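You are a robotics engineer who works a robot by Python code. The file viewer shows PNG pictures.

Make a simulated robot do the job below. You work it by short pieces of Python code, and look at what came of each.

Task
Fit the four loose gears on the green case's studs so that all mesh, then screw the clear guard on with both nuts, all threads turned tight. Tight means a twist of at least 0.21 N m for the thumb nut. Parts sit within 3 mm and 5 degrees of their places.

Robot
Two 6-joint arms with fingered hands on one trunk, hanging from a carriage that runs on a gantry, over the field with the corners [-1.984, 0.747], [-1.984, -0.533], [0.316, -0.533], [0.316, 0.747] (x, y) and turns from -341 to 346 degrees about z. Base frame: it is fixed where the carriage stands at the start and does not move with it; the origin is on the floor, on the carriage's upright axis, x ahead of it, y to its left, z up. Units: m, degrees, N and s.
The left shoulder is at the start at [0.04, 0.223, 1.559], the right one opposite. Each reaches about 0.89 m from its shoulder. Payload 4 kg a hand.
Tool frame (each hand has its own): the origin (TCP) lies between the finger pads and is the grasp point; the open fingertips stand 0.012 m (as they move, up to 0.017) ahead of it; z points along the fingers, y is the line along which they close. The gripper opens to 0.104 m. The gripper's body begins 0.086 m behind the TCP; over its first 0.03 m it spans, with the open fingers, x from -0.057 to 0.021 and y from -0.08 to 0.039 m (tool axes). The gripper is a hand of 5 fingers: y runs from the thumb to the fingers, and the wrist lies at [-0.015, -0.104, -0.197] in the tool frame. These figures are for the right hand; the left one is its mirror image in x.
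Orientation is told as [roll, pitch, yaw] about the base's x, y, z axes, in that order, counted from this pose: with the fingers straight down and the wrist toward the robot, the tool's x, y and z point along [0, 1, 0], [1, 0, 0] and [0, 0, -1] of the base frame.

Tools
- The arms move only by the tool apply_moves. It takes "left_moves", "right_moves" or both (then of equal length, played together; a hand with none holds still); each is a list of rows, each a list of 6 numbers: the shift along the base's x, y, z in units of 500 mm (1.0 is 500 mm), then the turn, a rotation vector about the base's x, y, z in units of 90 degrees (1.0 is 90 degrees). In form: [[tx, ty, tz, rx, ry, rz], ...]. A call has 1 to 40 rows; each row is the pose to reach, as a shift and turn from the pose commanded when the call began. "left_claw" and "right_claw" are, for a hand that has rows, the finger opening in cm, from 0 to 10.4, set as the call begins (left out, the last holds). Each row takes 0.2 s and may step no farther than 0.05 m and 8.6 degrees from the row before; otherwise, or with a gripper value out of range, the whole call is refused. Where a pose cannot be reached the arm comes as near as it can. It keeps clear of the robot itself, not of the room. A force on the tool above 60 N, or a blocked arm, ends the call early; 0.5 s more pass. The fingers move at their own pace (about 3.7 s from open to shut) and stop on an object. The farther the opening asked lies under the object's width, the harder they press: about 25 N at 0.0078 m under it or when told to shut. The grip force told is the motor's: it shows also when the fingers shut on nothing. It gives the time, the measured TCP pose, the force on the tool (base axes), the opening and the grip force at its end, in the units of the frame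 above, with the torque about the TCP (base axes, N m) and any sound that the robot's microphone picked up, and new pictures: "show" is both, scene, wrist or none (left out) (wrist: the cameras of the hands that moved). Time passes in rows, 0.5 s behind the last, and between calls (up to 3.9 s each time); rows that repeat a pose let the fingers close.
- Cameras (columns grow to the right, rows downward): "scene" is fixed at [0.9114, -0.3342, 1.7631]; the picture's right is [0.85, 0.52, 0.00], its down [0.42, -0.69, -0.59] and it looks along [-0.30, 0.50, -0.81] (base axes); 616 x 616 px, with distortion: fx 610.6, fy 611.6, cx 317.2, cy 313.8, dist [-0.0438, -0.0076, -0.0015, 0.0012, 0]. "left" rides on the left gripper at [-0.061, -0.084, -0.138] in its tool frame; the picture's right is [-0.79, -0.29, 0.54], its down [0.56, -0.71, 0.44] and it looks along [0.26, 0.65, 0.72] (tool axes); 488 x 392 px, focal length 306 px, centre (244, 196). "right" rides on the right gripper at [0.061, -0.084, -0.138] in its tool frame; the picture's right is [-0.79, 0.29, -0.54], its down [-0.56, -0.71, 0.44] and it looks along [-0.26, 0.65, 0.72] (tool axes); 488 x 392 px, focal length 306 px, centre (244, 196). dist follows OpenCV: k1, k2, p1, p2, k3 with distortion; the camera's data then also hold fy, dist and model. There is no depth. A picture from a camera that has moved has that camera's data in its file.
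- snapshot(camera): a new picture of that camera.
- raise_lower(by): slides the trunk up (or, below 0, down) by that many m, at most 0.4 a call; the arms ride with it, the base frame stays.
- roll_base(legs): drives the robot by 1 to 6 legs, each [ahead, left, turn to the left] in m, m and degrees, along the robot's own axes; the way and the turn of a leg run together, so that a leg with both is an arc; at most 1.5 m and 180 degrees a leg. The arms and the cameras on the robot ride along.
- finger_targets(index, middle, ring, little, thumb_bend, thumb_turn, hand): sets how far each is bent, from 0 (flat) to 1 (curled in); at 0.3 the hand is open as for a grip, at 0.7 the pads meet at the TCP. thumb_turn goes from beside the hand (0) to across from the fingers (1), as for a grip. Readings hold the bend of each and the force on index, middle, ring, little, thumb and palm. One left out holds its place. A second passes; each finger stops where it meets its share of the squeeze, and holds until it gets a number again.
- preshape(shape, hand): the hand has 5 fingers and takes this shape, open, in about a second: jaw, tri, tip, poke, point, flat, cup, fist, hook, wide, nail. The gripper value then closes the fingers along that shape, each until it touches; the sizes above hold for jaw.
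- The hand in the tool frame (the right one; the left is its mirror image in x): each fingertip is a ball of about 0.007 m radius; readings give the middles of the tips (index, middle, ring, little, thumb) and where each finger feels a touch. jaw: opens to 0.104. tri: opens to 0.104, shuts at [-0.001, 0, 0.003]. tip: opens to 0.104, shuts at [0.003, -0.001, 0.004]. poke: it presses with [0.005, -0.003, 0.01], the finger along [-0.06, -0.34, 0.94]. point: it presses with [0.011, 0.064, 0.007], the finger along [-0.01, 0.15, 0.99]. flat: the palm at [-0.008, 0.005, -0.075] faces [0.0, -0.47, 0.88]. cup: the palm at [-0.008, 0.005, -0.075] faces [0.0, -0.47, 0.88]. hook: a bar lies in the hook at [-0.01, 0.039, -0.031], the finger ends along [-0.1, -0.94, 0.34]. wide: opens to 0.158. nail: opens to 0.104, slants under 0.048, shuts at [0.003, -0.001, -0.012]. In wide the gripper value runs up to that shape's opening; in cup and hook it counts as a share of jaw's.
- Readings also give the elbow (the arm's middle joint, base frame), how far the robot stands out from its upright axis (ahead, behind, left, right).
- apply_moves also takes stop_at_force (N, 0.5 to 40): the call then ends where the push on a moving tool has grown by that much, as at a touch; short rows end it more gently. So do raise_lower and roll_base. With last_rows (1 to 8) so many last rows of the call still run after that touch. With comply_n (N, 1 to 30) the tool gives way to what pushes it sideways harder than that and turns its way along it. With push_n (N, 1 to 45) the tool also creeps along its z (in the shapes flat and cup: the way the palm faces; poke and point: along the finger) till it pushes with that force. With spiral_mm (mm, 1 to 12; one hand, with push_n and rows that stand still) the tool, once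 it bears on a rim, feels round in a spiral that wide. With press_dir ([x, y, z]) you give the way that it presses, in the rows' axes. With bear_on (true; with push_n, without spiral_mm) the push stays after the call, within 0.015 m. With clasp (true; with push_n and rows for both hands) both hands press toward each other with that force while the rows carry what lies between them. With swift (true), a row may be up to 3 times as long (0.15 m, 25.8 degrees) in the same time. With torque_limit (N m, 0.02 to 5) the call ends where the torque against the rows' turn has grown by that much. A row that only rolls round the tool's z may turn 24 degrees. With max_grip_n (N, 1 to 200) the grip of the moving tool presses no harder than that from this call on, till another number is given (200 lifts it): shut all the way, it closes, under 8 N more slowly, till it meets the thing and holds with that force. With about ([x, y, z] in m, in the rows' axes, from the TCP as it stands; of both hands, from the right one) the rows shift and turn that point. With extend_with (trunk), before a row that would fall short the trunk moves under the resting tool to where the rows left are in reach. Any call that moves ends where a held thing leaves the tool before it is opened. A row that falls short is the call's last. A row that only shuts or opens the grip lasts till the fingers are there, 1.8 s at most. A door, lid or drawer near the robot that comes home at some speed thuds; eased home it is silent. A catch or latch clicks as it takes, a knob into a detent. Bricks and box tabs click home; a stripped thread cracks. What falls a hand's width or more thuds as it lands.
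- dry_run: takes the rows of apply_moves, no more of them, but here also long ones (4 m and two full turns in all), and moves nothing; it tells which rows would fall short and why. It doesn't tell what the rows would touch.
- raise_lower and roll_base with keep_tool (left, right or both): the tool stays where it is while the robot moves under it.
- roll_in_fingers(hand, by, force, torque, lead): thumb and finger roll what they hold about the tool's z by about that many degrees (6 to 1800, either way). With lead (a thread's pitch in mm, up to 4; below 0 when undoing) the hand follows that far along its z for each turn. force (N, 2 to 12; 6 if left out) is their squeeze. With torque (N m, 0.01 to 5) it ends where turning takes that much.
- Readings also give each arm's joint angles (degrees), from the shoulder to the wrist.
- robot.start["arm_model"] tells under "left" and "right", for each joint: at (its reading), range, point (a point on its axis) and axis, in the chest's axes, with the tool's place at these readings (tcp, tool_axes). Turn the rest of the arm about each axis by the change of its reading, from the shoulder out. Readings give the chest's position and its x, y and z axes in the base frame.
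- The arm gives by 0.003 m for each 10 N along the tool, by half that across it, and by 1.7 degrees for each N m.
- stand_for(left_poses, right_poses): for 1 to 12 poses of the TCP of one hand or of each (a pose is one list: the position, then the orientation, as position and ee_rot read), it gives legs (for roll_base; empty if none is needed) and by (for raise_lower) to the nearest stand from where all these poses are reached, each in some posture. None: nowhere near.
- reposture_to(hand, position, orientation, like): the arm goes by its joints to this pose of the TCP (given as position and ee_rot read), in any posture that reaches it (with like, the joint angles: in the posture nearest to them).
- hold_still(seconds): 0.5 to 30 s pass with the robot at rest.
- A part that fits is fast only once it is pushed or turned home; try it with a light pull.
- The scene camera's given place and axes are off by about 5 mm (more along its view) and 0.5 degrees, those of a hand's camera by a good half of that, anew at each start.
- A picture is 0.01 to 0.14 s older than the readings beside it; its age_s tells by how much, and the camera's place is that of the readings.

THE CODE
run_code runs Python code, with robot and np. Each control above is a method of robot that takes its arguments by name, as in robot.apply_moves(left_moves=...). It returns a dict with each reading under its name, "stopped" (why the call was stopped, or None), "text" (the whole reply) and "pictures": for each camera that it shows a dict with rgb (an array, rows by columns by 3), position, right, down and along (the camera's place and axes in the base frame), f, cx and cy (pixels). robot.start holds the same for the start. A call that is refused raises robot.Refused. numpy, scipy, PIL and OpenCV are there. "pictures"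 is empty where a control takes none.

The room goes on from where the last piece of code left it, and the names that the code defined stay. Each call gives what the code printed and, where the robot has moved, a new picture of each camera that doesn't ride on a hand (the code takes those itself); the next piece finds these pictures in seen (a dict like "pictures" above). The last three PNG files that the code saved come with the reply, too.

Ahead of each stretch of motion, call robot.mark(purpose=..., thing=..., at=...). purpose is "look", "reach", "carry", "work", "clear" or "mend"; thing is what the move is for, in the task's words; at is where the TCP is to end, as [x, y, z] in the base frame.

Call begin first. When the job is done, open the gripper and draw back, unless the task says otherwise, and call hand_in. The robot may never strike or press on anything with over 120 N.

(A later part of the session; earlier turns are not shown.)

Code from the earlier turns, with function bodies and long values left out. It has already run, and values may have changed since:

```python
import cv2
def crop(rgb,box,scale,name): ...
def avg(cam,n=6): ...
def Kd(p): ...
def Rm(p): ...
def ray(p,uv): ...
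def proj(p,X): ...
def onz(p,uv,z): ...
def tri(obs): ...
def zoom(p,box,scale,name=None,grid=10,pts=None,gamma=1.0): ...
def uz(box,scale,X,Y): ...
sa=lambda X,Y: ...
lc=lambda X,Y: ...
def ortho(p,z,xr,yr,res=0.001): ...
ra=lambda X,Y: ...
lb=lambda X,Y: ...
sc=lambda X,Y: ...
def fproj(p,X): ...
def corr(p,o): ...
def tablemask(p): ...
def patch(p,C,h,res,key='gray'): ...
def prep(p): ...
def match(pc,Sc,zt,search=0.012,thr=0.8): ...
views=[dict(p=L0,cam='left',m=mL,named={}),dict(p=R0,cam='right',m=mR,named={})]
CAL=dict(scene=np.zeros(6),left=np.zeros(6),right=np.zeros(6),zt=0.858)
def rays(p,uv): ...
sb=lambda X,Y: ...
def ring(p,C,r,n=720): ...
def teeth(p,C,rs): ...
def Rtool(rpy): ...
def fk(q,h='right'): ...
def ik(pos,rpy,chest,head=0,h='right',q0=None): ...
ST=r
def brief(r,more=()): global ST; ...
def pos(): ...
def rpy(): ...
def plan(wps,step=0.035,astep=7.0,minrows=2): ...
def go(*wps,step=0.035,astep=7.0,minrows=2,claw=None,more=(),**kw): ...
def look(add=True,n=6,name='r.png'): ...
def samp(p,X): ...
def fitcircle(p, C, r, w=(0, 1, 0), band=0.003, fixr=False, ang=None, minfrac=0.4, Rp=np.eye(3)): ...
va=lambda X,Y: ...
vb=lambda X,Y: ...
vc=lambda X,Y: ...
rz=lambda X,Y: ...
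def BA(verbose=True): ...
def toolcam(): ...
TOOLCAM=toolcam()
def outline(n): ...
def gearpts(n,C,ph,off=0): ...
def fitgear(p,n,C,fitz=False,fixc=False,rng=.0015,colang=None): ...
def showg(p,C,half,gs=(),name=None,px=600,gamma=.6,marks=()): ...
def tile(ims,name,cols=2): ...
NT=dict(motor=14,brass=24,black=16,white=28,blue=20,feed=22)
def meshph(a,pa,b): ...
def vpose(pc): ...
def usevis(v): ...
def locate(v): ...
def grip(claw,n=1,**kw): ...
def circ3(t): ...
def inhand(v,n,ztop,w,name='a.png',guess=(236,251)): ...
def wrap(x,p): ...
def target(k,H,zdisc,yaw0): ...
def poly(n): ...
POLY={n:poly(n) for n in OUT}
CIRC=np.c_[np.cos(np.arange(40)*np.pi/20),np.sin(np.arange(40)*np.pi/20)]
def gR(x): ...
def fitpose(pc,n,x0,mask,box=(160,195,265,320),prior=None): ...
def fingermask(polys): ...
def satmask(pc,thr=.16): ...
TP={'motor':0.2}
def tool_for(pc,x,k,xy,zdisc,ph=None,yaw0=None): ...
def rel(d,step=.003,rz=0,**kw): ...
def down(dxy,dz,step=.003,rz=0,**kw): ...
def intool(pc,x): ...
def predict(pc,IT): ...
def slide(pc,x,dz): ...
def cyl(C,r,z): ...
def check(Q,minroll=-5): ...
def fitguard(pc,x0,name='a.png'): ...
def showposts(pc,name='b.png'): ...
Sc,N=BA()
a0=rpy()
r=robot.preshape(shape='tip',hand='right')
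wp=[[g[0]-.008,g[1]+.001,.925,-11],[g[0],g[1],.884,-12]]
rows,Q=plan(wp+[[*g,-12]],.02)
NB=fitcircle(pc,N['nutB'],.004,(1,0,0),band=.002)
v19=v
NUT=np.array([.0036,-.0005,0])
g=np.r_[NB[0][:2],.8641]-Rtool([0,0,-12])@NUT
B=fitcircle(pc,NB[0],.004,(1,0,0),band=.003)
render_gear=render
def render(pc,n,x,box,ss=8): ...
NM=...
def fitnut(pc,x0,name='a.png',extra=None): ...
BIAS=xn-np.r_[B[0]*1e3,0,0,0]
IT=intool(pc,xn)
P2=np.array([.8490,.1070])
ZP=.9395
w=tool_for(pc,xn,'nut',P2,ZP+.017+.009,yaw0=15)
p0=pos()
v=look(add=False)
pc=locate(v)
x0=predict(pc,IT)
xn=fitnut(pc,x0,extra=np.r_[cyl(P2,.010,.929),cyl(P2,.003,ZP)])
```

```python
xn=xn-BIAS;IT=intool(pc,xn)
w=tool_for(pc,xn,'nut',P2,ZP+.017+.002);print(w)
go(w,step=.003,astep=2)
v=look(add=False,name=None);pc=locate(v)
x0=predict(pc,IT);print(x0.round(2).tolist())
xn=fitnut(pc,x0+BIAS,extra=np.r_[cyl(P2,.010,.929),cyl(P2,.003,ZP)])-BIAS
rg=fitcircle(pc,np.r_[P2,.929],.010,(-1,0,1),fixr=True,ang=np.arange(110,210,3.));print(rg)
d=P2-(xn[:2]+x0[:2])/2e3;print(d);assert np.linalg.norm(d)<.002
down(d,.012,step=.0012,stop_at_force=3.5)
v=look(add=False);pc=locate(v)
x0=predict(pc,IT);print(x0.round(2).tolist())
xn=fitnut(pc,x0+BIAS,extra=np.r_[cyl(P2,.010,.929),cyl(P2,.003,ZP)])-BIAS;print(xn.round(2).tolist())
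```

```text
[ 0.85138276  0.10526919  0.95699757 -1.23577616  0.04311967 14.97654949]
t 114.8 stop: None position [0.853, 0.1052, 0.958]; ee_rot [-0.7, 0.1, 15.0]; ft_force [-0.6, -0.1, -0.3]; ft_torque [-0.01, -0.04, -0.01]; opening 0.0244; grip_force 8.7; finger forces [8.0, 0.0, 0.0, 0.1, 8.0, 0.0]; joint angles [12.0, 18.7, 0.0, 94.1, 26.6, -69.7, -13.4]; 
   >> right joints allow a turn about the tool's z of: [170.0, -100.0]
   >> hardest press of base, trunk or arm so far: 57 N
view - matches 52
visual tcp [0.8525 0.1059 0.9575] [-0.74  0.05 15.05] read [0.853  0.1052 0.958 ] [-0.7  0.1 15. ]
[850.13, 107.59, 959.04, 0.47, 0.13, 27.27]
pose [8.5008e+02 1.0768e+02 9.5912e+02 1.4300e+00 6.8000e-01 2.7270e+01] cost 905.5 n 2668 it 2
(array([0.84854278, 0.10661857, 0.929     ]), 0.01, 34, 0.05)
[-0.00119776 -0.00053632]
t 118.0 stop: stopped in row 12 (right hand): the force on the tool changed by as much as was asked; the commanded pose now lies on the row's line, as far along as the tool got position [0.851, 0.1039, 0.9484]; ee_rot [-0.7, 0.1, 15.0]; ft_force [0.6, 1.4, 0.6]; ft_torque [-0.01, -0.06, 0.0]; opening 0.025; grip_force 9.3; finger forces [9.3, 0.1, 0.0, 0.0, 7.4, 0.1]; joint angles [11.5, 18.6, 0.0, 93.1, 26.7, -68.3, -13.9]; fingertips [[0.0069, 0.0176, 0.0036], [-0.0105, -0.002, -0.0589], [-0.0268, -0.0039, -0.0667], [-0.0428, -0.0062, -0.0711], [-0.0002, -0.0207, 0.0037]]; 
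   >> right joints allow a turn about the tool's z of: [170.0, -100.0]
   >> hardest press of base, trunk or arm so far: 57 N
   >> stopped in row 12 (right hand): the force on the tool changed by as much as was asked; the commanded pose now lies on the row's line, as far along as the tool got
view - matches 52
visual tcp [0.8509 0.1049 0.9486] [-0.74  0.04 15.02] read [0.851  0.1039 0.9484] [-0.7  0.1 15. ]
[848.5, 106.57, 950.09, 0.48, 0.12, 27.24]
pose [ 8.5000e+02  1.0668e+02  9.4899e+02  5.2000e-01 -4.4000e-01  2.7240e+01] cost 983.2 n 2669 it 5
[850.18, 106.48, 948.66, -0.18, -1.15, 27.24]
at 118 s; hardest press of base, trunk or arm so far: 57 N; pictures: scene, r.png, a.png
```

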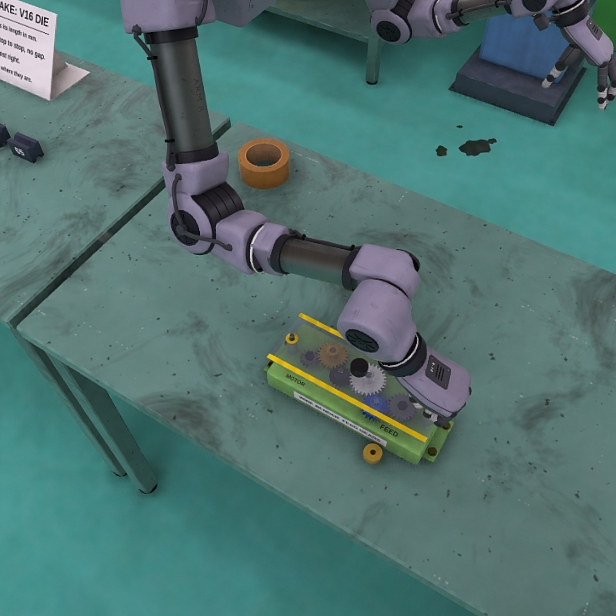

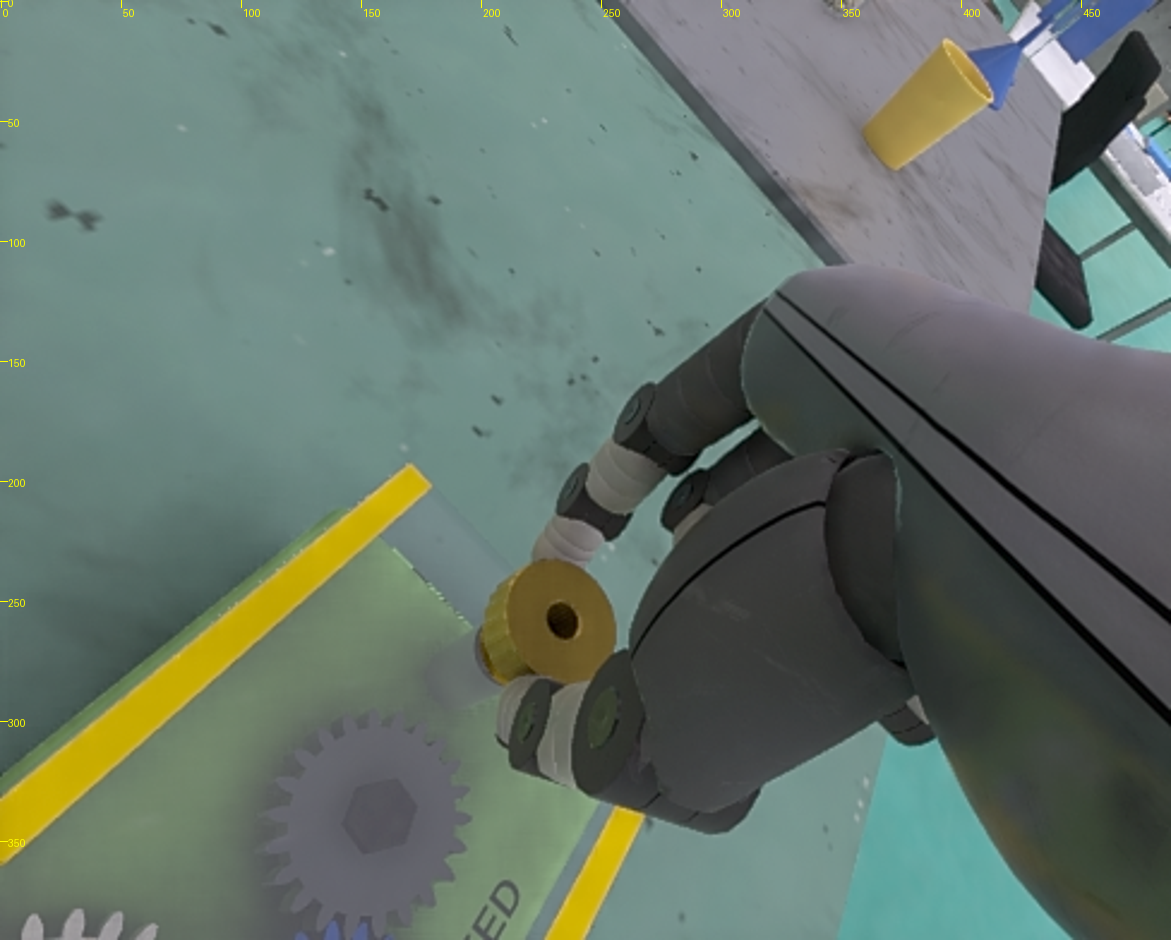

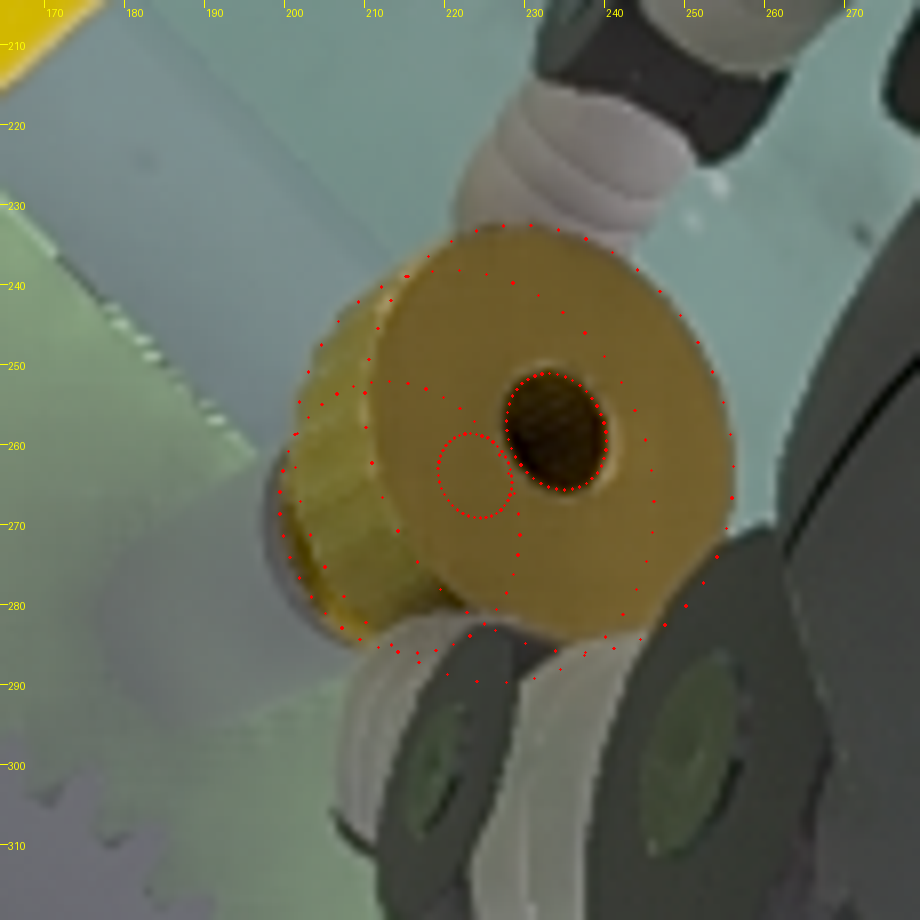

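```python
def nutz(pc,P,z0):
    c=fitcircle(pc,np.r_[P,z0],.004,(1,0,0),band=.003);o=pc['position'];d=c[0]-o;t=((P-o[:2])@d[:2])/(d[:2]@d[:2]);X=o+t*d
    print('nut top on axis',X.round(4),c[1:]);return X
nutz(pc,P2,.95)
robot.mark(purpose='work',thing='thumb nut',at=[.851,.105,.944])
r=robot.roll_in_fingers(hand='right',by=360,force=6,torque=0.28,lead=1.25);brief(r,('fingertips',))
print([k for k in r if k not in robot.start])
v=look(add=False);pc=locate(v);nutz(pc,P2,.949)
```

```text
nut top on axis [0.849  0.1071 0.9503] (np.float64(0.004143170435057614), 90, 0.05)
t 158.3 stop: None position [0.8493, 0.1076, 0.9475]; ee_rot [0.2, -0.1, 15.0]; ft_force [0.1, 0.1, 0.7]; ft_torque [0.0, 0.01, 0.03]; opening 0.0345; grip_force 0.0; finger forces [0.1, 0.1, 0.1, 0.0, 0.1, 0.0]; joint angles [11.3, 18.5, 0.0, 93.2, 27.4, -68.1, -13.6]; fingertips [[0.0088, 0.0238, 0.0051], [-0.0097, -0.0042, -0.048], [-0.0262, -0.0072, -0.0558], [-0.0419, -0.0102, -0.0632], [0.0001, -0.0248, 0.0029]]; 
   >> left_mean force: [-0.01, 0.17, 0.05]
   >> right_mean force: [0.56, 0.28, 0.11]
   >> hardest press of base, trunk or arm so far: 57 N
   >> fingers rolled: 360.0
   >> strokes: 7
['left_mean force', 'right_mean force', 'hardest press of base, trunk or arm so far', 'fingers rolled', 'strokes']
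view - matches 50
visual tcp [0.8494 0.1083 0.9464] [ 0.16 -0.15 14.97] read [0.8493 0.1076 0.9475] [ 0.2 -0.1 15. ]
nut top on axis [0.849  0.1071 0.9488] (np.float64(0.004132377881504635), 88, 0.05)
at 158 s; hardest press of base, trunk or arm so far: 57 N; pictures: scene, r.png
```

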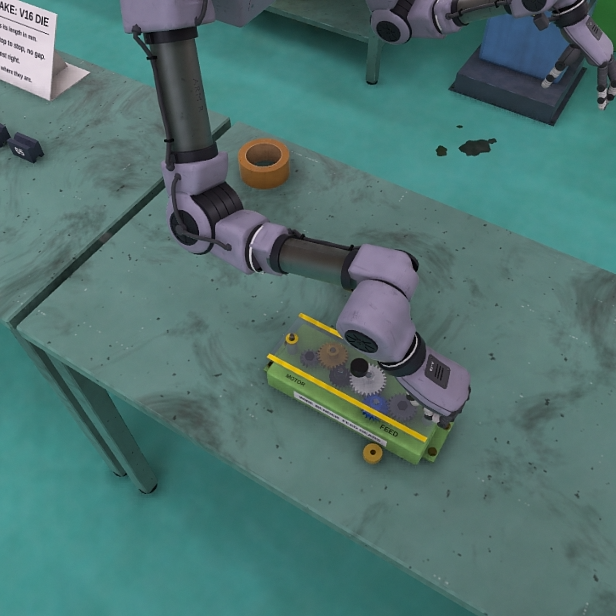

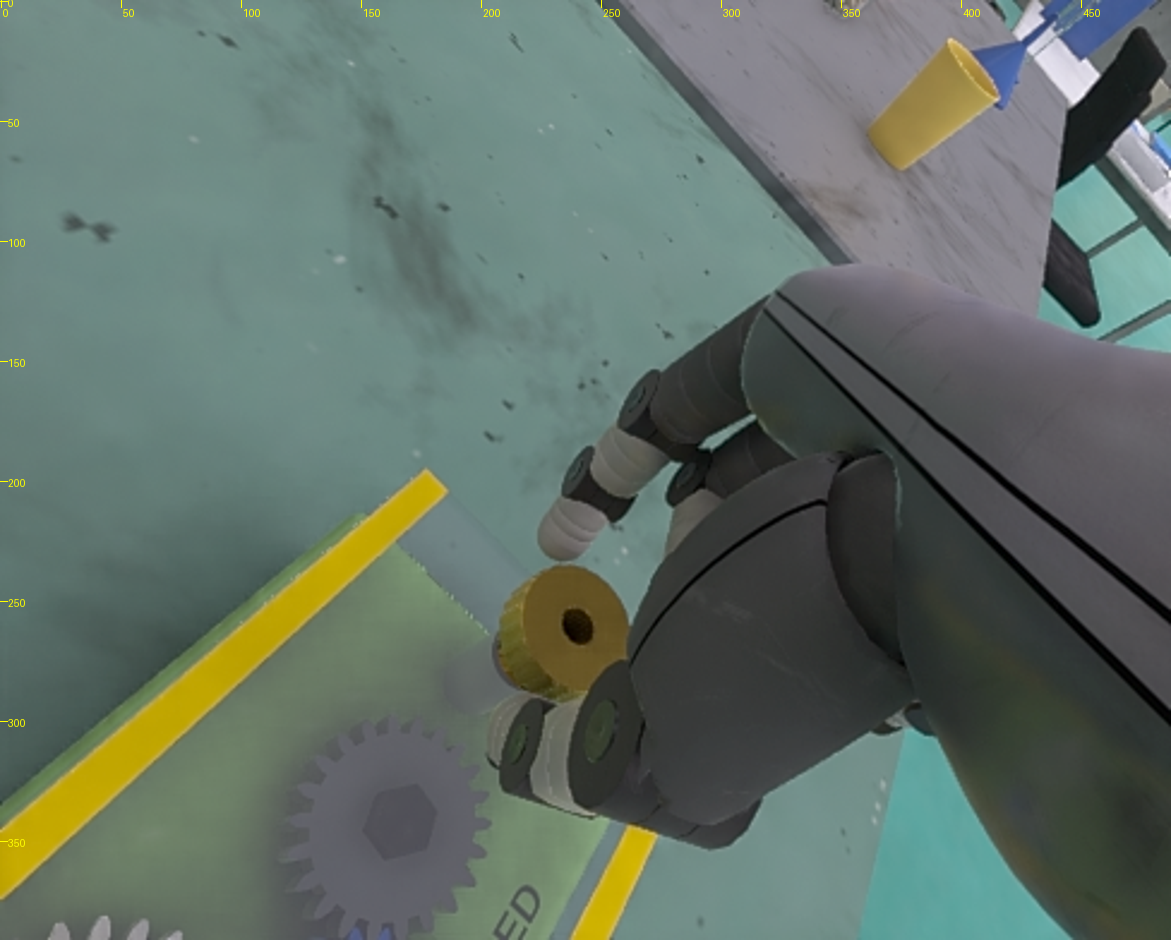

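```python
r=robot.roll_in_fingers(hand='right',by=1260,force=6,torque=0.28,lead=1.3);brief(r,('fingertips',))
v=look(add=False);pc=locate(v);nutz(pc,P2,.946)
```

```text
t 227.7 stop: None position [0.8495, 0.1072, 0.9419]; ee_rot [2.1, 0.4, -11.2]; ft_force [0.1, 0.7, -0.1]; ft_torque [0.02, 0.0, 0.01]; opening 0.0323; grip_force 0.0; finger forces [0.1, 0.1, 0.1, 0.1, 0.0, 0.0]; joint angles [10.1, 11.7, 0.0, 92.7, 5.4, -66.6, 14.0]; fingertips [[0.0079, 0.0227, 0.0039], [-0.0097, -0.0042, -0.048], [-0.0262, -0.0072, -0.0558], [-0.042, -0.0089, -0.0634], [0.0001, -0.0248, 0.0029]]; 
   >> left_mean force: [0.14, -0.19, -0.05]
   >> right_mean force: [0.11, 0.06, -0.07]
   >> hardest press of base, trunk or arm so far: 57 N
   >> fingers rolled: 746.0
   >> strokes: 10
view - matches 58
visual tcp [0.8494 0.108  0.9409] [  2.07   0.32 -11.32] read [0.8495 0.1072 0.9419] [  2.1   0.4 -11.2]
nut top on axis [0.849  0.107  0.9457] (np.float64(0.004209212342347033), 90, 0.05)
at 228 s; hardest press of base, trunk or arm so far: 57 N; pictures: scene, r.png
```

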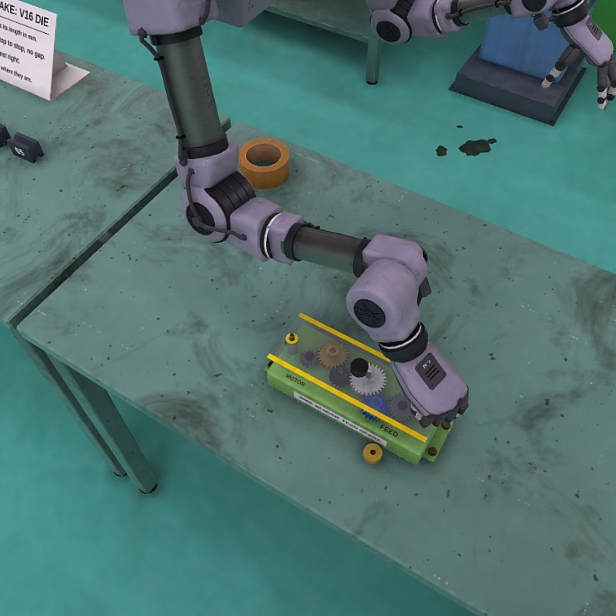

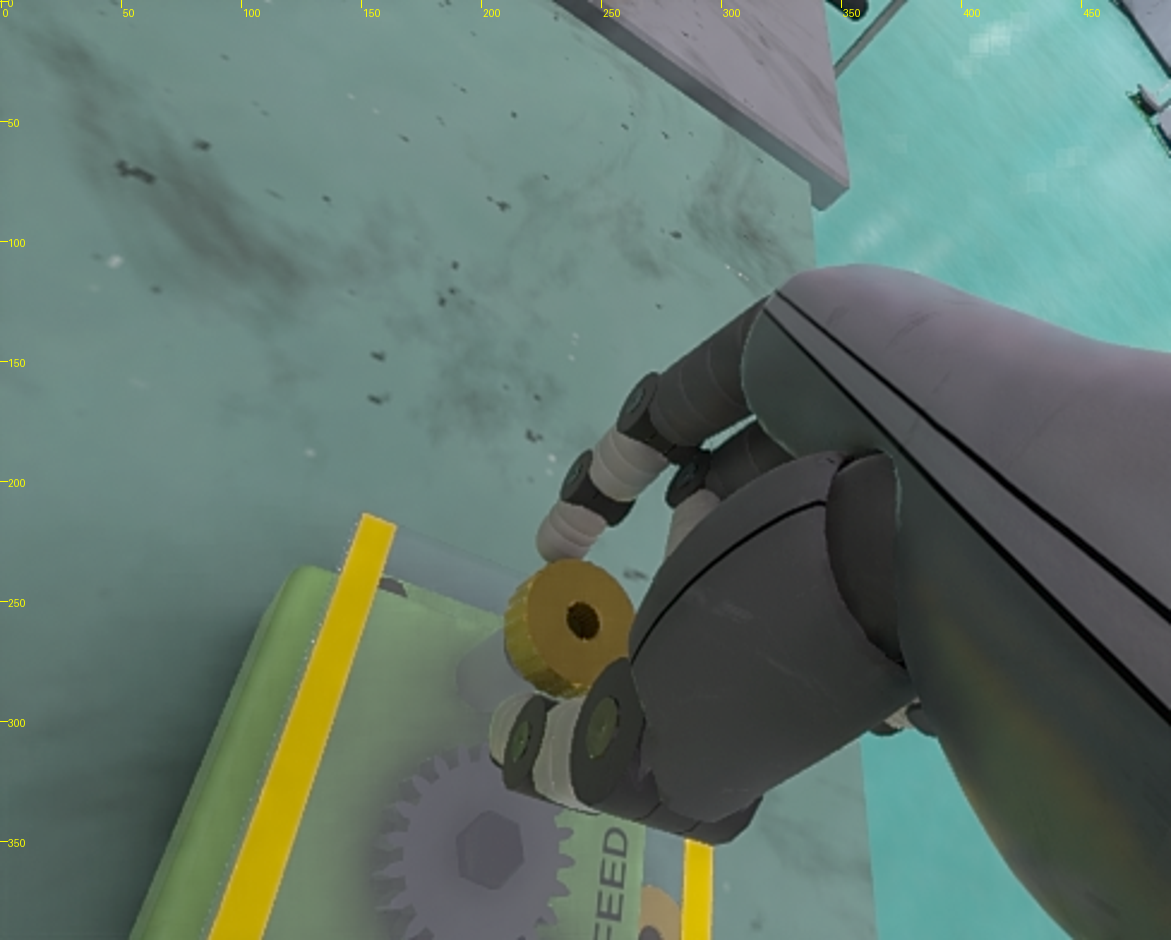

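```python
print(r['text']);print({k:r[k] for k in r if k not in robot.start})
```

```text
time: 227.7
left_position: [0.811, 0.8188, 1.0478]
left_ee_rot: [0.0, -0.1, 0.9]
left_ft_force: [0.0, -0.9, -0.2]
left_mean force: [0.14, -0.19, -0.05]
left_ft_torque: [-0.01, -0.01, -0.01]
left_opening: 0.1036
left_grip_force: 0.2
left_shape: jaw
left_bend: [0.3, 0.3, 0.3, 0.3, 0.3, 0.98]
left_finger forces: [0.1, 0.0, 0.0, 0.1, 0.1, 0.1]
left_fingertips: [[-0.011, 0.0581, 0.0026], [0.0104, 0.059, 0.0038], [0.031, 0.0582, 0.0002], [0.0549, 0.0545, -0.0179], [-0.0008, -0.0588, 0.0013]]
left_joint angles: [9.6, 19.5, 0.0, 113.1, 17.3, -84.6, 7.6]
left_elbow: [0.4251, 0.7987, 1.1032]
right_position: [0.8495, 0.1072, 0.9419]
right_ee_rot: [2.1, 0.4, -11.2]
right_ft_force: [0.1, 0.7, -0.1]
right_mean force: [0.11, 0.06, -0.07]
right_ft_torque: [0.02, 0.0, 0.01]
right_opening: 0.0323
right_grip_force: 0.0
right_shape: tip
right_bend: [0.58, 0.94, 0.96, 0.97, 0.57, 1.0]
right_finger forces: [0.1, 0.1, 0.1, 0.1, 0.0, 0.0]
right_fingertips: [[0.0079, 0.0227, 0.0039], [-0.0097, -0.0042, -0.048], [-0.0262, -0.0072, -0.0558], [-0.042, -0.0089, -0.0634], [0.0001, -0.0248, 0.0029]]
right_joint angles: [10.1, 11.7, 0.0, 92.7, 5.4, -66.6, 14.0]
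right_elbow: [0.4391, 0.1678, 1.0915]
trunk travel left (down, up): [-0.592, 0.208]
robot x, y, heading: [0.3012, 0.4563, 0.5]
stands out: [0.591, 0.094, 0.416, 0.427]
chest position: [0.3028, 0.4565, 1.4185]
chest axes: [[0.9999, 0.0137, 0.0], [-0.0137, 0.9999, 0.0], [0.0, 0.0, 1.0]]
hardest press of base, trunk or arm so far: 57 N
fingers rolled: 746.0
strokes: 10
{'left_mean force': [0.14, -0.19, -0.05], 'right_mean force': [0.11, 0.06, -0.07], 'hardest press of base, trunk or arm so far': '57 N', 'fingers rolled': 746.0, 'strokes': 10}
at 228 s; hardest press of base, trunk or arm so far: 57 N; pictures: none, as the robot has not moved
```

```python
r=robot.roll_in_fingers(hand='right',by=300,force=8,torque=0.28,lead=1.3);brief(r,('fingertips',))
print({k:r[k] for k in r if k not in robot.start})
v=look(add=False);pc=locate(v);nutz(pc,P2,.946)
```

```text
t 257.6 stop: None position [0.8461, 0.1077, 0.9421]; ee_rot [-1.0, 1.8, -131.8]; ft_force [0.0, -0.2, -0.1]; ft_torque [0.0, -0.02, 0.01]; opening 0.0523; grip_force 0.0; finger forces [0.2, 0.0, 0.0, 0.0, 0.1, 0.1]; joint angles [40.7, -0.1, 0.0, 43.4, -26.0, -108.3, 129.4]; fingertips [[0.0083, 0.032, 0.0035], [-0.0102, -0.0042, -0.047], [-0.0262, -0.0072, -0.0558], [-0.0419, -0.0097, -0.0614], [0.0002, -0.0344, 0.0024]]; 
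   >> left_mean force: [0.0, 0.0, -0.29]
   >> right_mean force: [0.26, 0.69, -0.62]
   >> hardest press of base, trunk or arm so far: 57 N
   >> fingers rolled: 300.0
   >> strokes: 5
{'left_mean force': [0.0, 0.0, -0.29], 'right_mean force': [0.26, 0.69, -0.62], 'hardest press of base, trunk or arm so far': '57 N', 'fingers rolled': 300.0, 'strokes': 5}
view - matches 18
visual tcp [0.8441 0.108  0.942 ] [  -0.95    1.73 -131.65] read [0.8461 0.1077 0.9421] [  -1.     1.8 -131.8]
nut top on axis [0.8489 0.1076 0.9449] (np.float64(0.004179716352948308), 90, 0.05)
at 258 s; hardest press of base, trunk or arm so far: 57 N; pictures: scene, r.png
```

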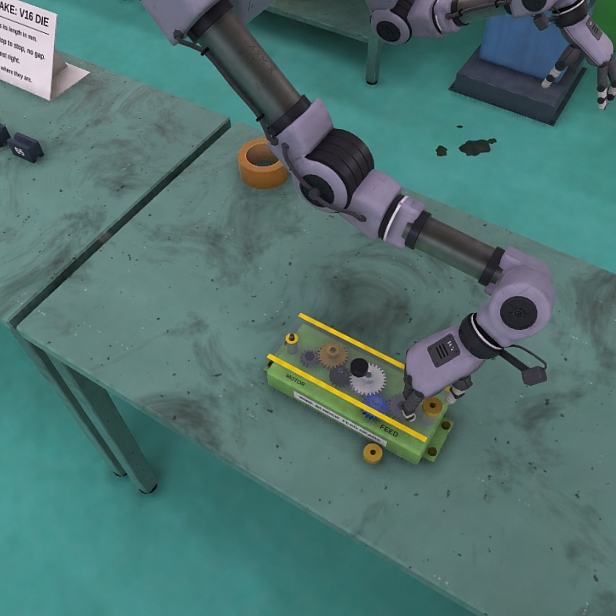

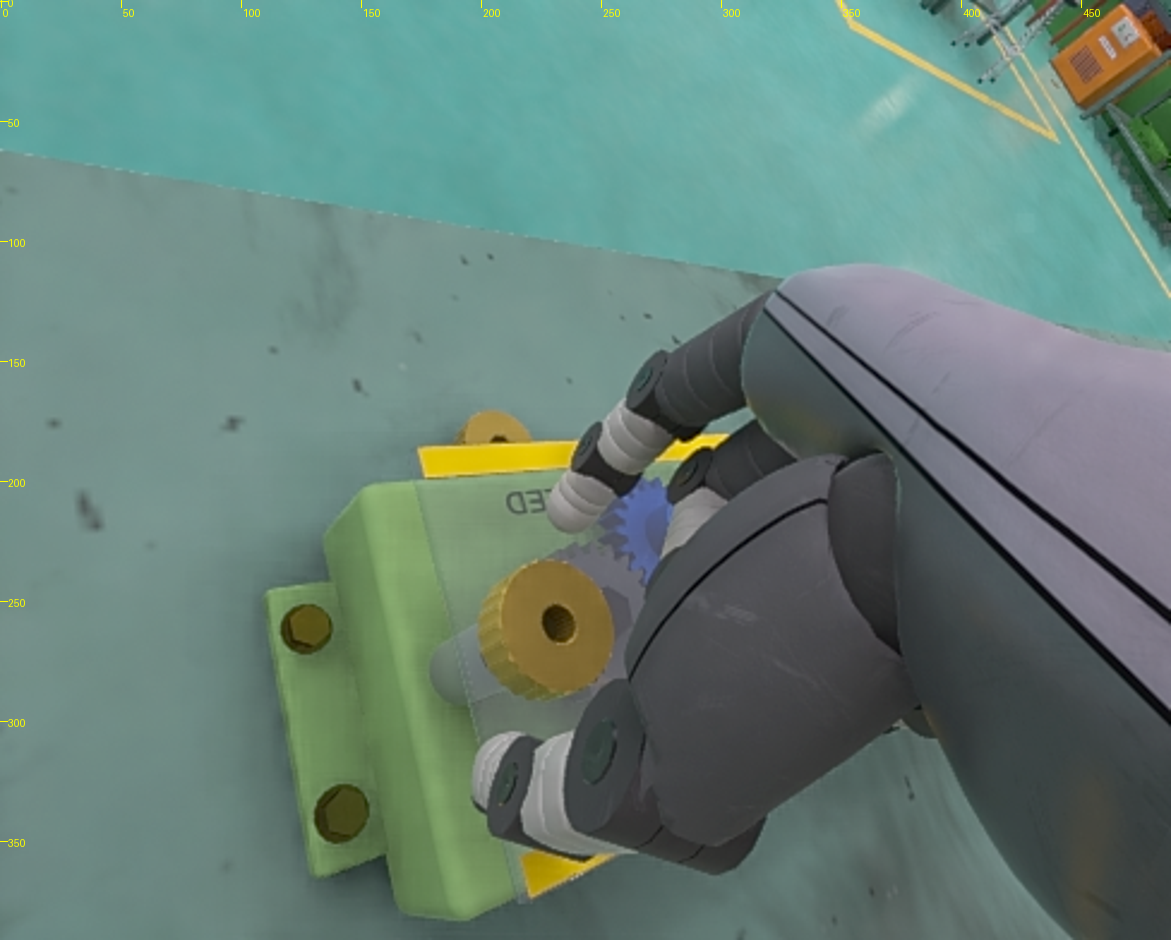

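```python
def orbit(P,z,yaw,off=None):
    off=NUT if off is None else off
    return [*(np.r_[P,z]-Rtool([0,0,yaw])@off),yaw]
ST['right_position']=(pos()+v['p']['tcp'])/2
NUT=np.array([.0033,-.001,0])
wp=[orbit(P2,.9445,y) for y in(-110,-75,-40,-5)]+[orbit(P2,.9432,20)]
rows,Q=plan(wp,.03,9);print(len(rows),check(Q).min(0).round(0))
go(*wp,step=.03,astep=9,claw=4.0)
v=look(add=False);pc=locate(v);X=nutz(pc,P2,.945);print(Rtool(rpy()).T@(X-pos()))
```

```text
23 [  11.   -3.    0.   45.  -39. -107.  -20.]
t 262.6 stop: None position [0.8515, 0.1032, 0.9447]; ee_rot [0.1, 0.2, 19.4]; ft_force [0.6, -0.7, -0.5]; ft_torque [-0.01, 0.02, 0.0]; opening 0.0407; grip_force 0.1; finger forces [0.0, 0.0, 0.1, 0.1, 0.0, 0.1]; joint angles [12.3, 19.8, 0.0, 91.4, 31.5, -68.7, -19.0]; 
   >> right joints allow a turn about the tool's z of: [170.0, -90.0]
   >> hardest press of base, trunk or arm so far: 57 N
view - matches 46
visual tcp [0.8505 0.1043 0.9434] [-0.05  0.21 19.45] read [0.8515 0.1032 0.9447] [ 0.1  0.2 19.4]
nut top on axis [0.8489 0.1067 0.9454] (np.float64(0.004173026701938864), 90, 0.05)
[ 0.00282882 -0.00066828 -0.00196826]
at 263 s; hardest press of base, trunk or arm so far: 57 N; pictures: scene, r.png
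```

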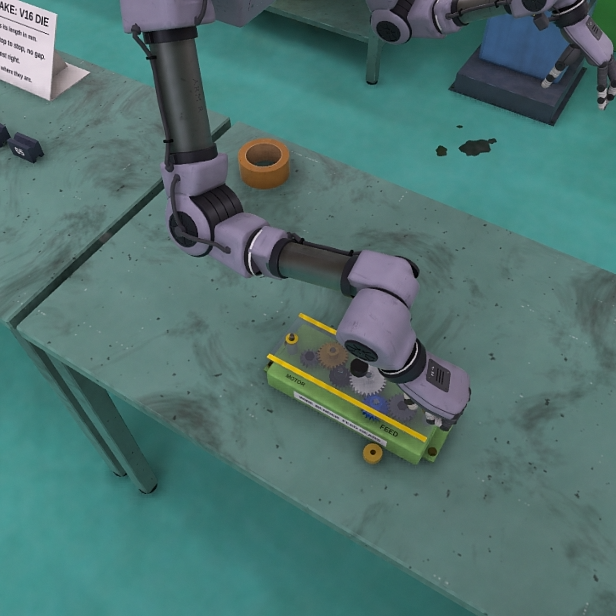

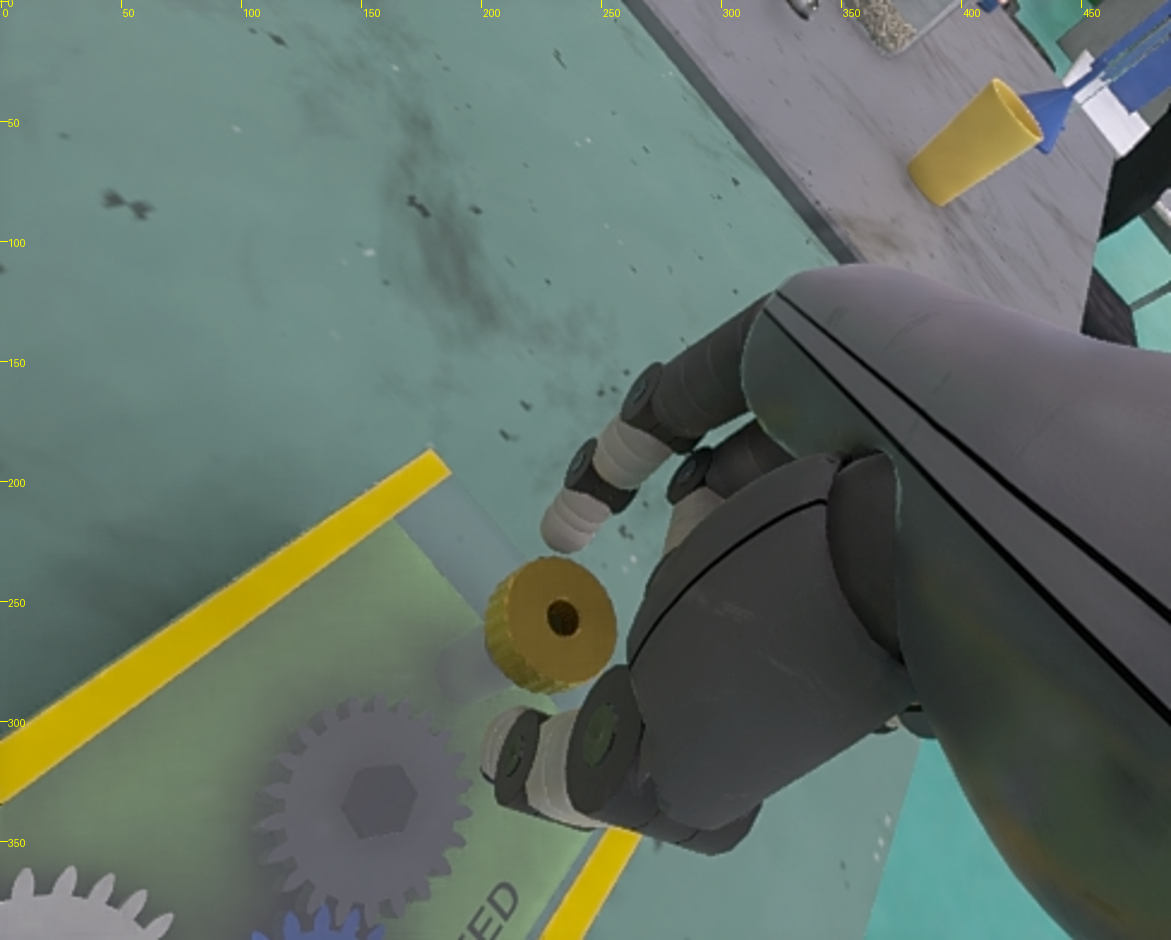

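```python
ab=np.r_[X[:2]-pos()[:2],0]
r=robot.apply_moves(right_moves=[[0,0,-.0007/.5,0,0,0]]*3,right_claw=0,max_grip_n=30);brief(r,('fingertips',))
def twist(deg,step,lim,ab,pitch=0,**kw):
    n=int(np.ceil(abs(deg)/step));rows=[[0,0,pitch*1e-3*deg*i/n/360/.5,0,0,deg*i/n/90] for i in range(1,n+1)]
    r=robot.apply_moves(right_moves=rows,torque_limit=lim,about=list(map(float,ab)),**kw);brief(r,('fingertips',));return r
v=look(add=False,name='r2.png')
if r['right_grip_force']<10:grip(0)
r=twist(-40,2,0.27,ab)
v=look(add=False);pc=locate(v);X=nutz(pc,P2,.945);print(Rtool(rpy()).T@(X-pos()))
```

```text
t 264.4 stop: None position [0.8497, 0.1059, 0.9419]; ee_rot [0.1, 0.2, 19.7]; ft_force [-1.5, 2.4, -0.3]; ft_torque [-0.02, 0.01, 0.05]; opening 0.0216; grip_force 24.6; finger forces [23.6, 0.0, 0.0, 0.0, 23.9, 0.0]; joint angles [12.3, 19.8, 0.0, 91.2, 31.9, -68.5, -19.5]; fingertips [[0.0067, 0.0167, 0.0038], [-0.0103, -0.004, -0.0555], [-0.0272, -0.007, -0.0627], [-0.0419, -0.009, -0.0682], [-0.0035, -0.0183, 0.0017]]; 
   >> left_mean force: [0.11, -0.13, -0.19]
   >> right_mean force: [-1.83, 1.96, -0.01]
   >> right joints allow a turn about the tool's z of: [170.0, -90.0]
   >> hardest press of base, trunk or arm so far: 57 N
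view - matches 44
t 268.7 stop: None position [0.8486, 0.1037, 0.9421]; ee_rot [0.3, -0.2, -20.1]; ft_force [1.2, 2.1, -0.9]; ft_torque [0.0, -0.01, 0.05]; opening 0.0215; grip_force 25.2; finger forces [25.0, 0.1, 0.1, 0.0, 23.6, 0.0]; joint angles [10.3, 8.8, 0.0, 91.8, -4.6, -67.4, 22.5]; fingertips [[0.007, 0.018, 0.0037], [-0.0099, -0.0034, -0.0583], [-0.0276, -0.0045, -0.0647], [-0.0428, -0.0071, -0.0705], [0.0, -0.0188, 0.0025]]; 
   >> right joints allow a turn about the tool's z of: [130.0, -130.0]
   >> hardest press of base, trunk or arm so far: 57 N
view - matches 52
visual tcp [0.8481 0.1041 0.942 ] [  0.3   -0.11 -19.83] read [0.8486 0.1037 0.9421] [  0.3  -0.2 -20.1]
nut top on axis [0.8491 0.107  0.9445] (np.float64(0.004231261706897546), 90, 0.05)
[ 0.00310421 -0.0001129  -0.00247965]
at 269 s; hardest press of base, trunk or arm so far: 57 N; pictures: scene, r2.png, r.png
```

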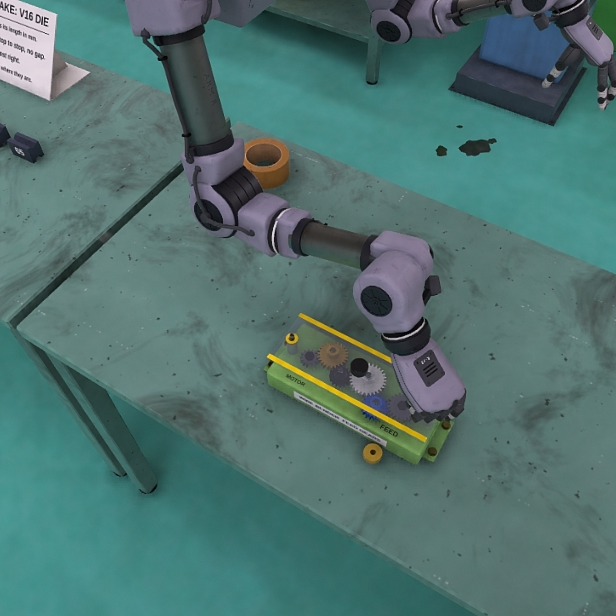

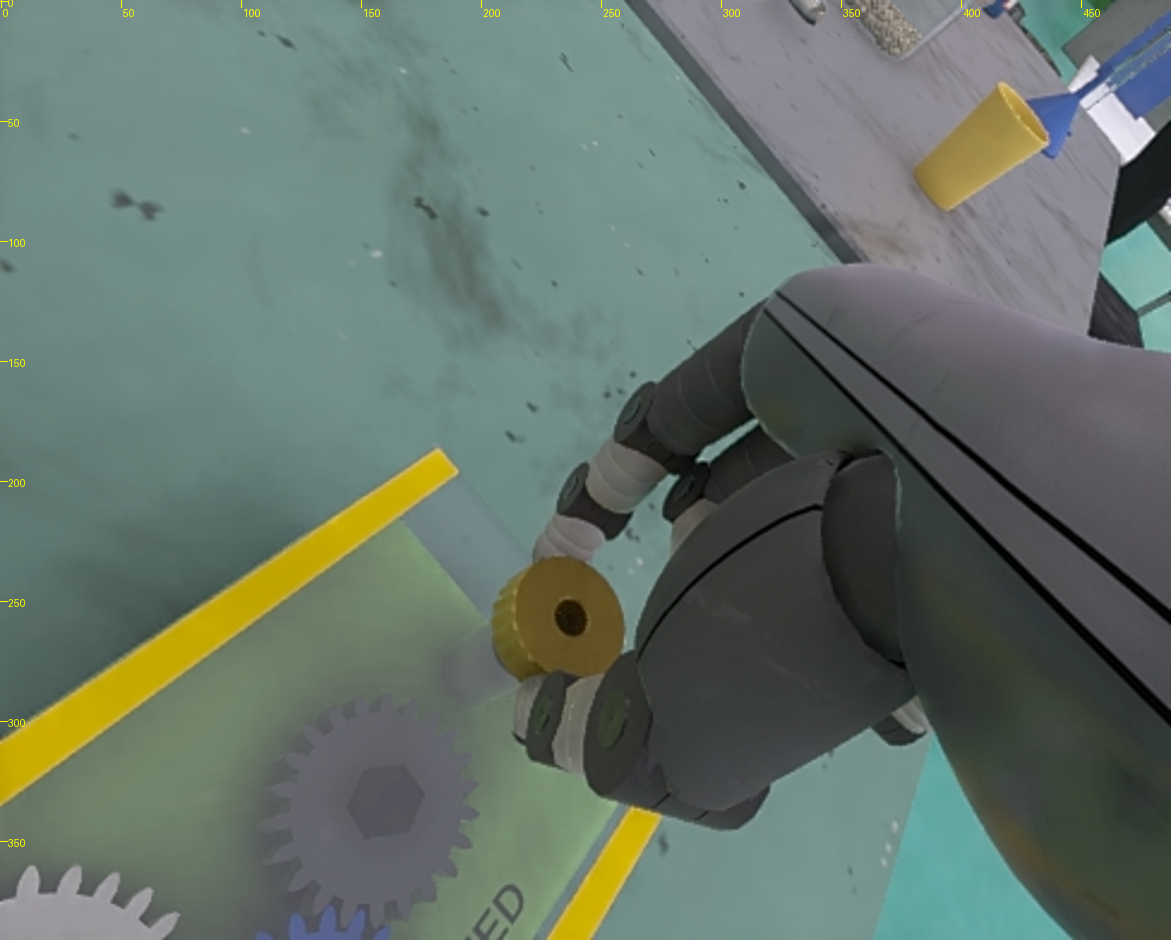

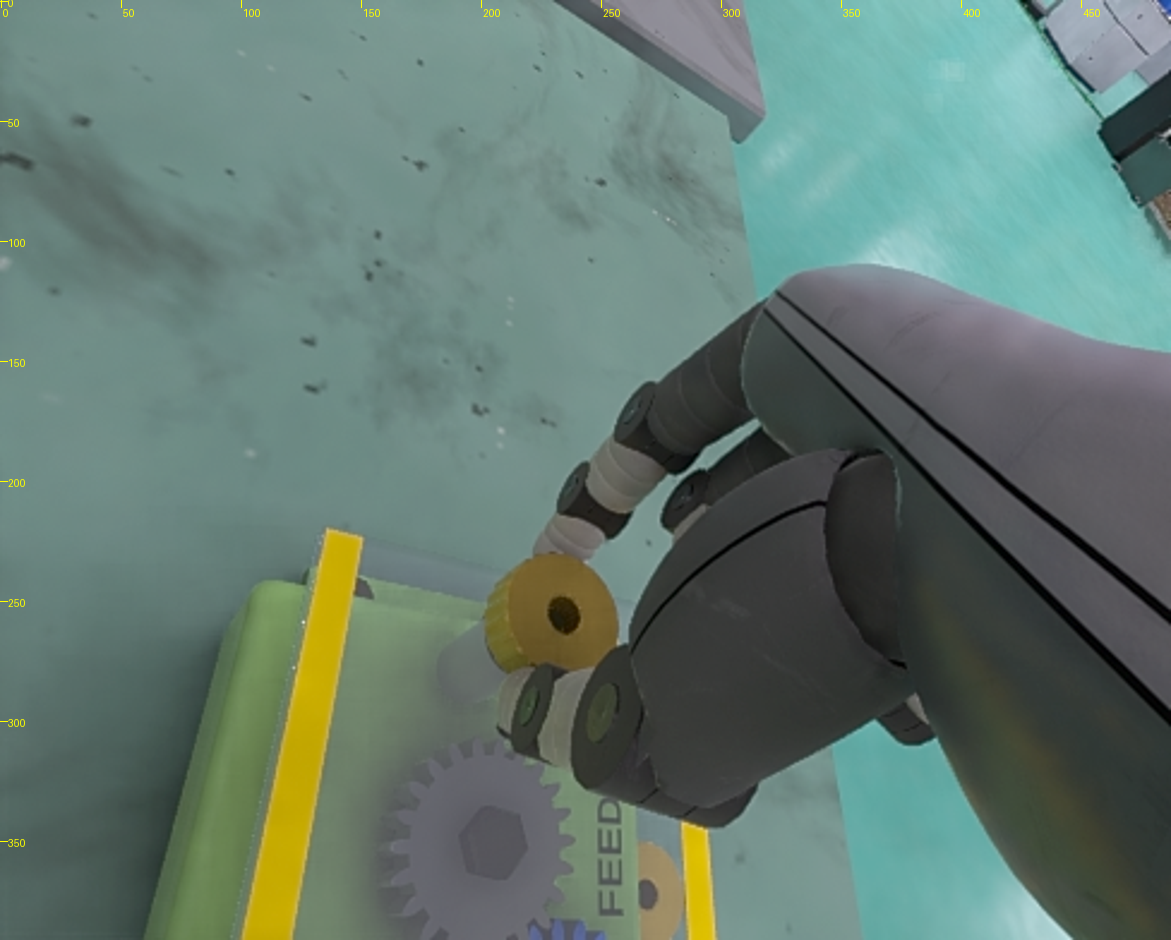

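```python
ab=np.r_[X[:2]-pos()[:2],0]
r=twist(-100,4,0.25,ab,pitch=1.25)
v=look(add=False);pc=locate(v);X=nutz(pc,P2,.945);print(Rtool(rpy()).T@(X-pos()))
```

```text
t 272.1 stop: stopped in row 10 (right hand): the torque grew by the amount asked; the commanded pose is now the measured one position [0.8483, 0.1055, 0.9409]; ee_rot [-0.1, -0.2, -56.0]; ft_force [-0.4, -0.4, 0.6]; ft_torque [0.01, 0.0, 0.22]; opening 0.0212; grip_force 25.5; finger forces [25.2, 0.0, 0.0, 0.1, 25.5, 0.0]; joint angles [15.9, 0.5, 0.0, 81.7, -30.7, -77.1, 58.2]; fingertips [[0.007, 0.018, 0.0037], [-0.0099, -0.0034, -0.0583], [-0.0276, -0.0045, -0.0647], [-0.0428, -0.0071, -0.0705], [-0.0017, -0.0183, 0.0031]]; 
   >> right joints allow a turn about the tool's z of: [100.0, -170.0]
   >> hardest press of base, trunk or arm so far: 57 N
   >> stopped in row 10 (right hand): the torque grew by the amount asked; the commanded pose is now the measured one
view - matches 34
visual tcp [0.847  0.1056 0.9418] [ 1.000e-02 -2.400e-01 -5.596e+01] read [0.8483 0.1055 0.9409] [ -0.1  -0.2 -56. ]
nut top on axis [0.8489 0.107  0.9446] (np.float64(0.004245501697255095), 88, 0.05)
[ 2.34143694e-03 -7.52512316e-05 -2.74799118e-03]
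at 272 s; hardest press of base, trunk or arm so far: 57 N; pictures: scene, r.png
```

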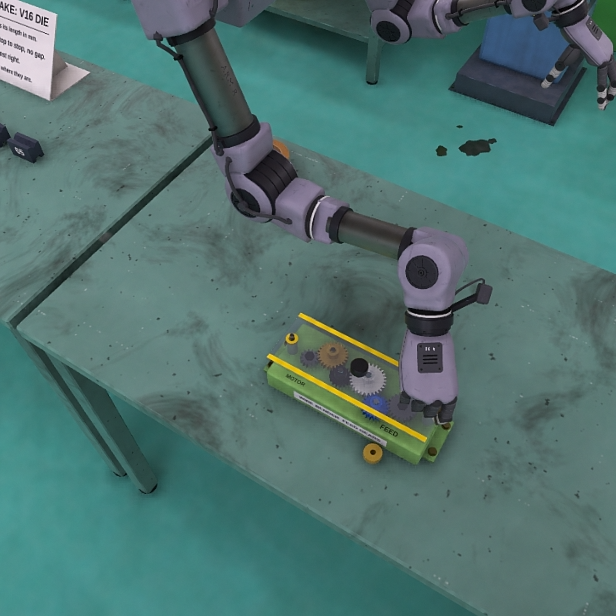

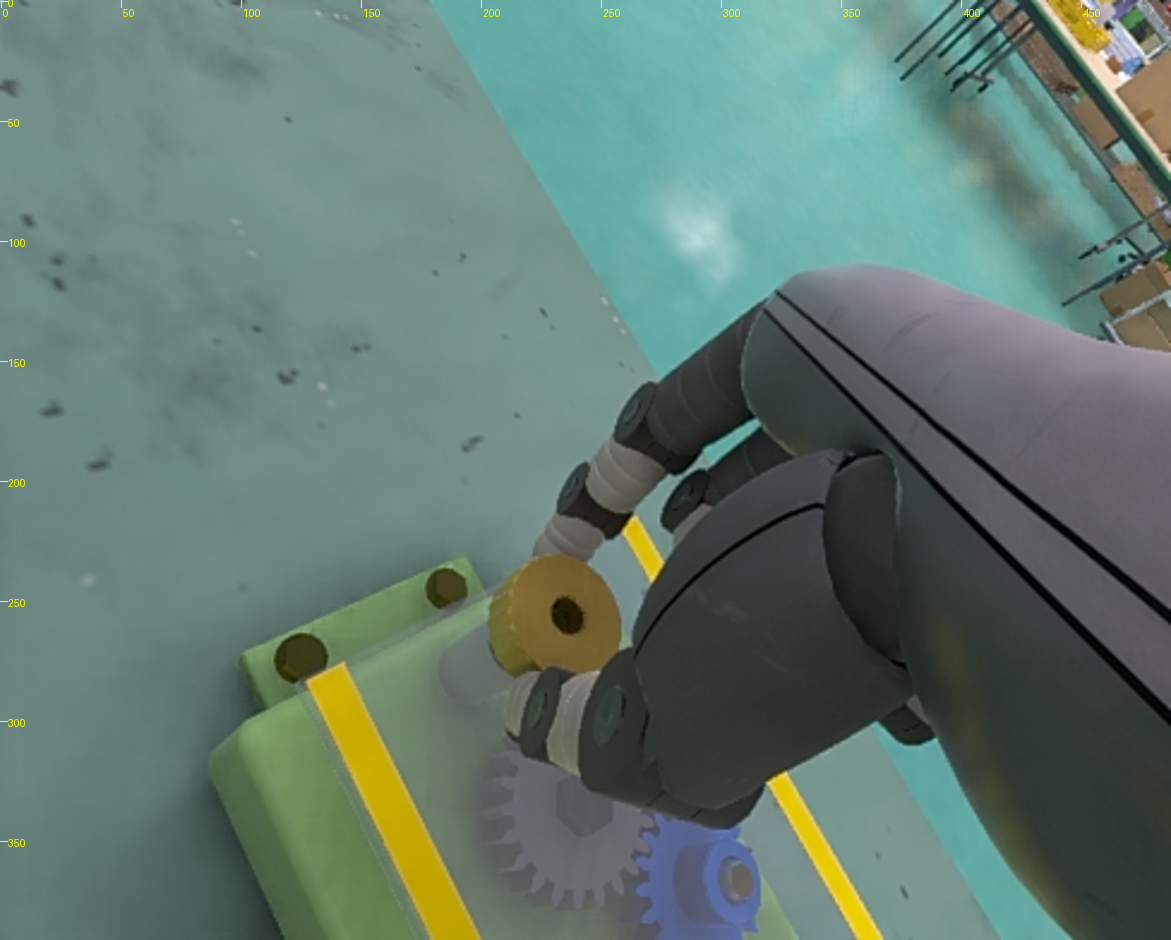

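```python
ab=np.r_[X[:2]-pos()[:2],0]
r=twist(-8,1.4,0.14,ab)
```

```text
t 274.4 stop: stopped in row 6 (right hand): the torque grew by the amount asked; the commanded pose is now the measured one position [0.8481, 0.1056, 0.9409]; ee_rot [0.3, -0.2, -61.1]; ft_force [-0.2, -0.8, -0.3]; ft_torque [-0.01, -0.02, 0.35]; opening 0.0211; grip_force 25.4; finger forces [26.5, 0.0, 0.0, 0.0, 26.6, 0.0]; joint angles [17.0, -0.1, 0.0, 79.9, -32.9, -79.1, 63.1]; fingertips [[0.007, 0.018, 0.0037], [-0.0099, -0.0034, -0.0583], [-0.0276, -0.0045, -0.0647], [-0.0428, -0.0071, -0.0705], [-0.0009, -0.019, 0.0034]]; 
   >> right joints allow a turn about the tool's z of: [90.0, -180.0]
   >> hardest press of base, trunk or arm so far: 57 N
   >> stopped in row 6 (right hand): the torque grew by the amount asked; the commanded pose is now the measured one
at 274 s; hardest press of base, trunk or arm so far: 57 N; pictures: scene
```

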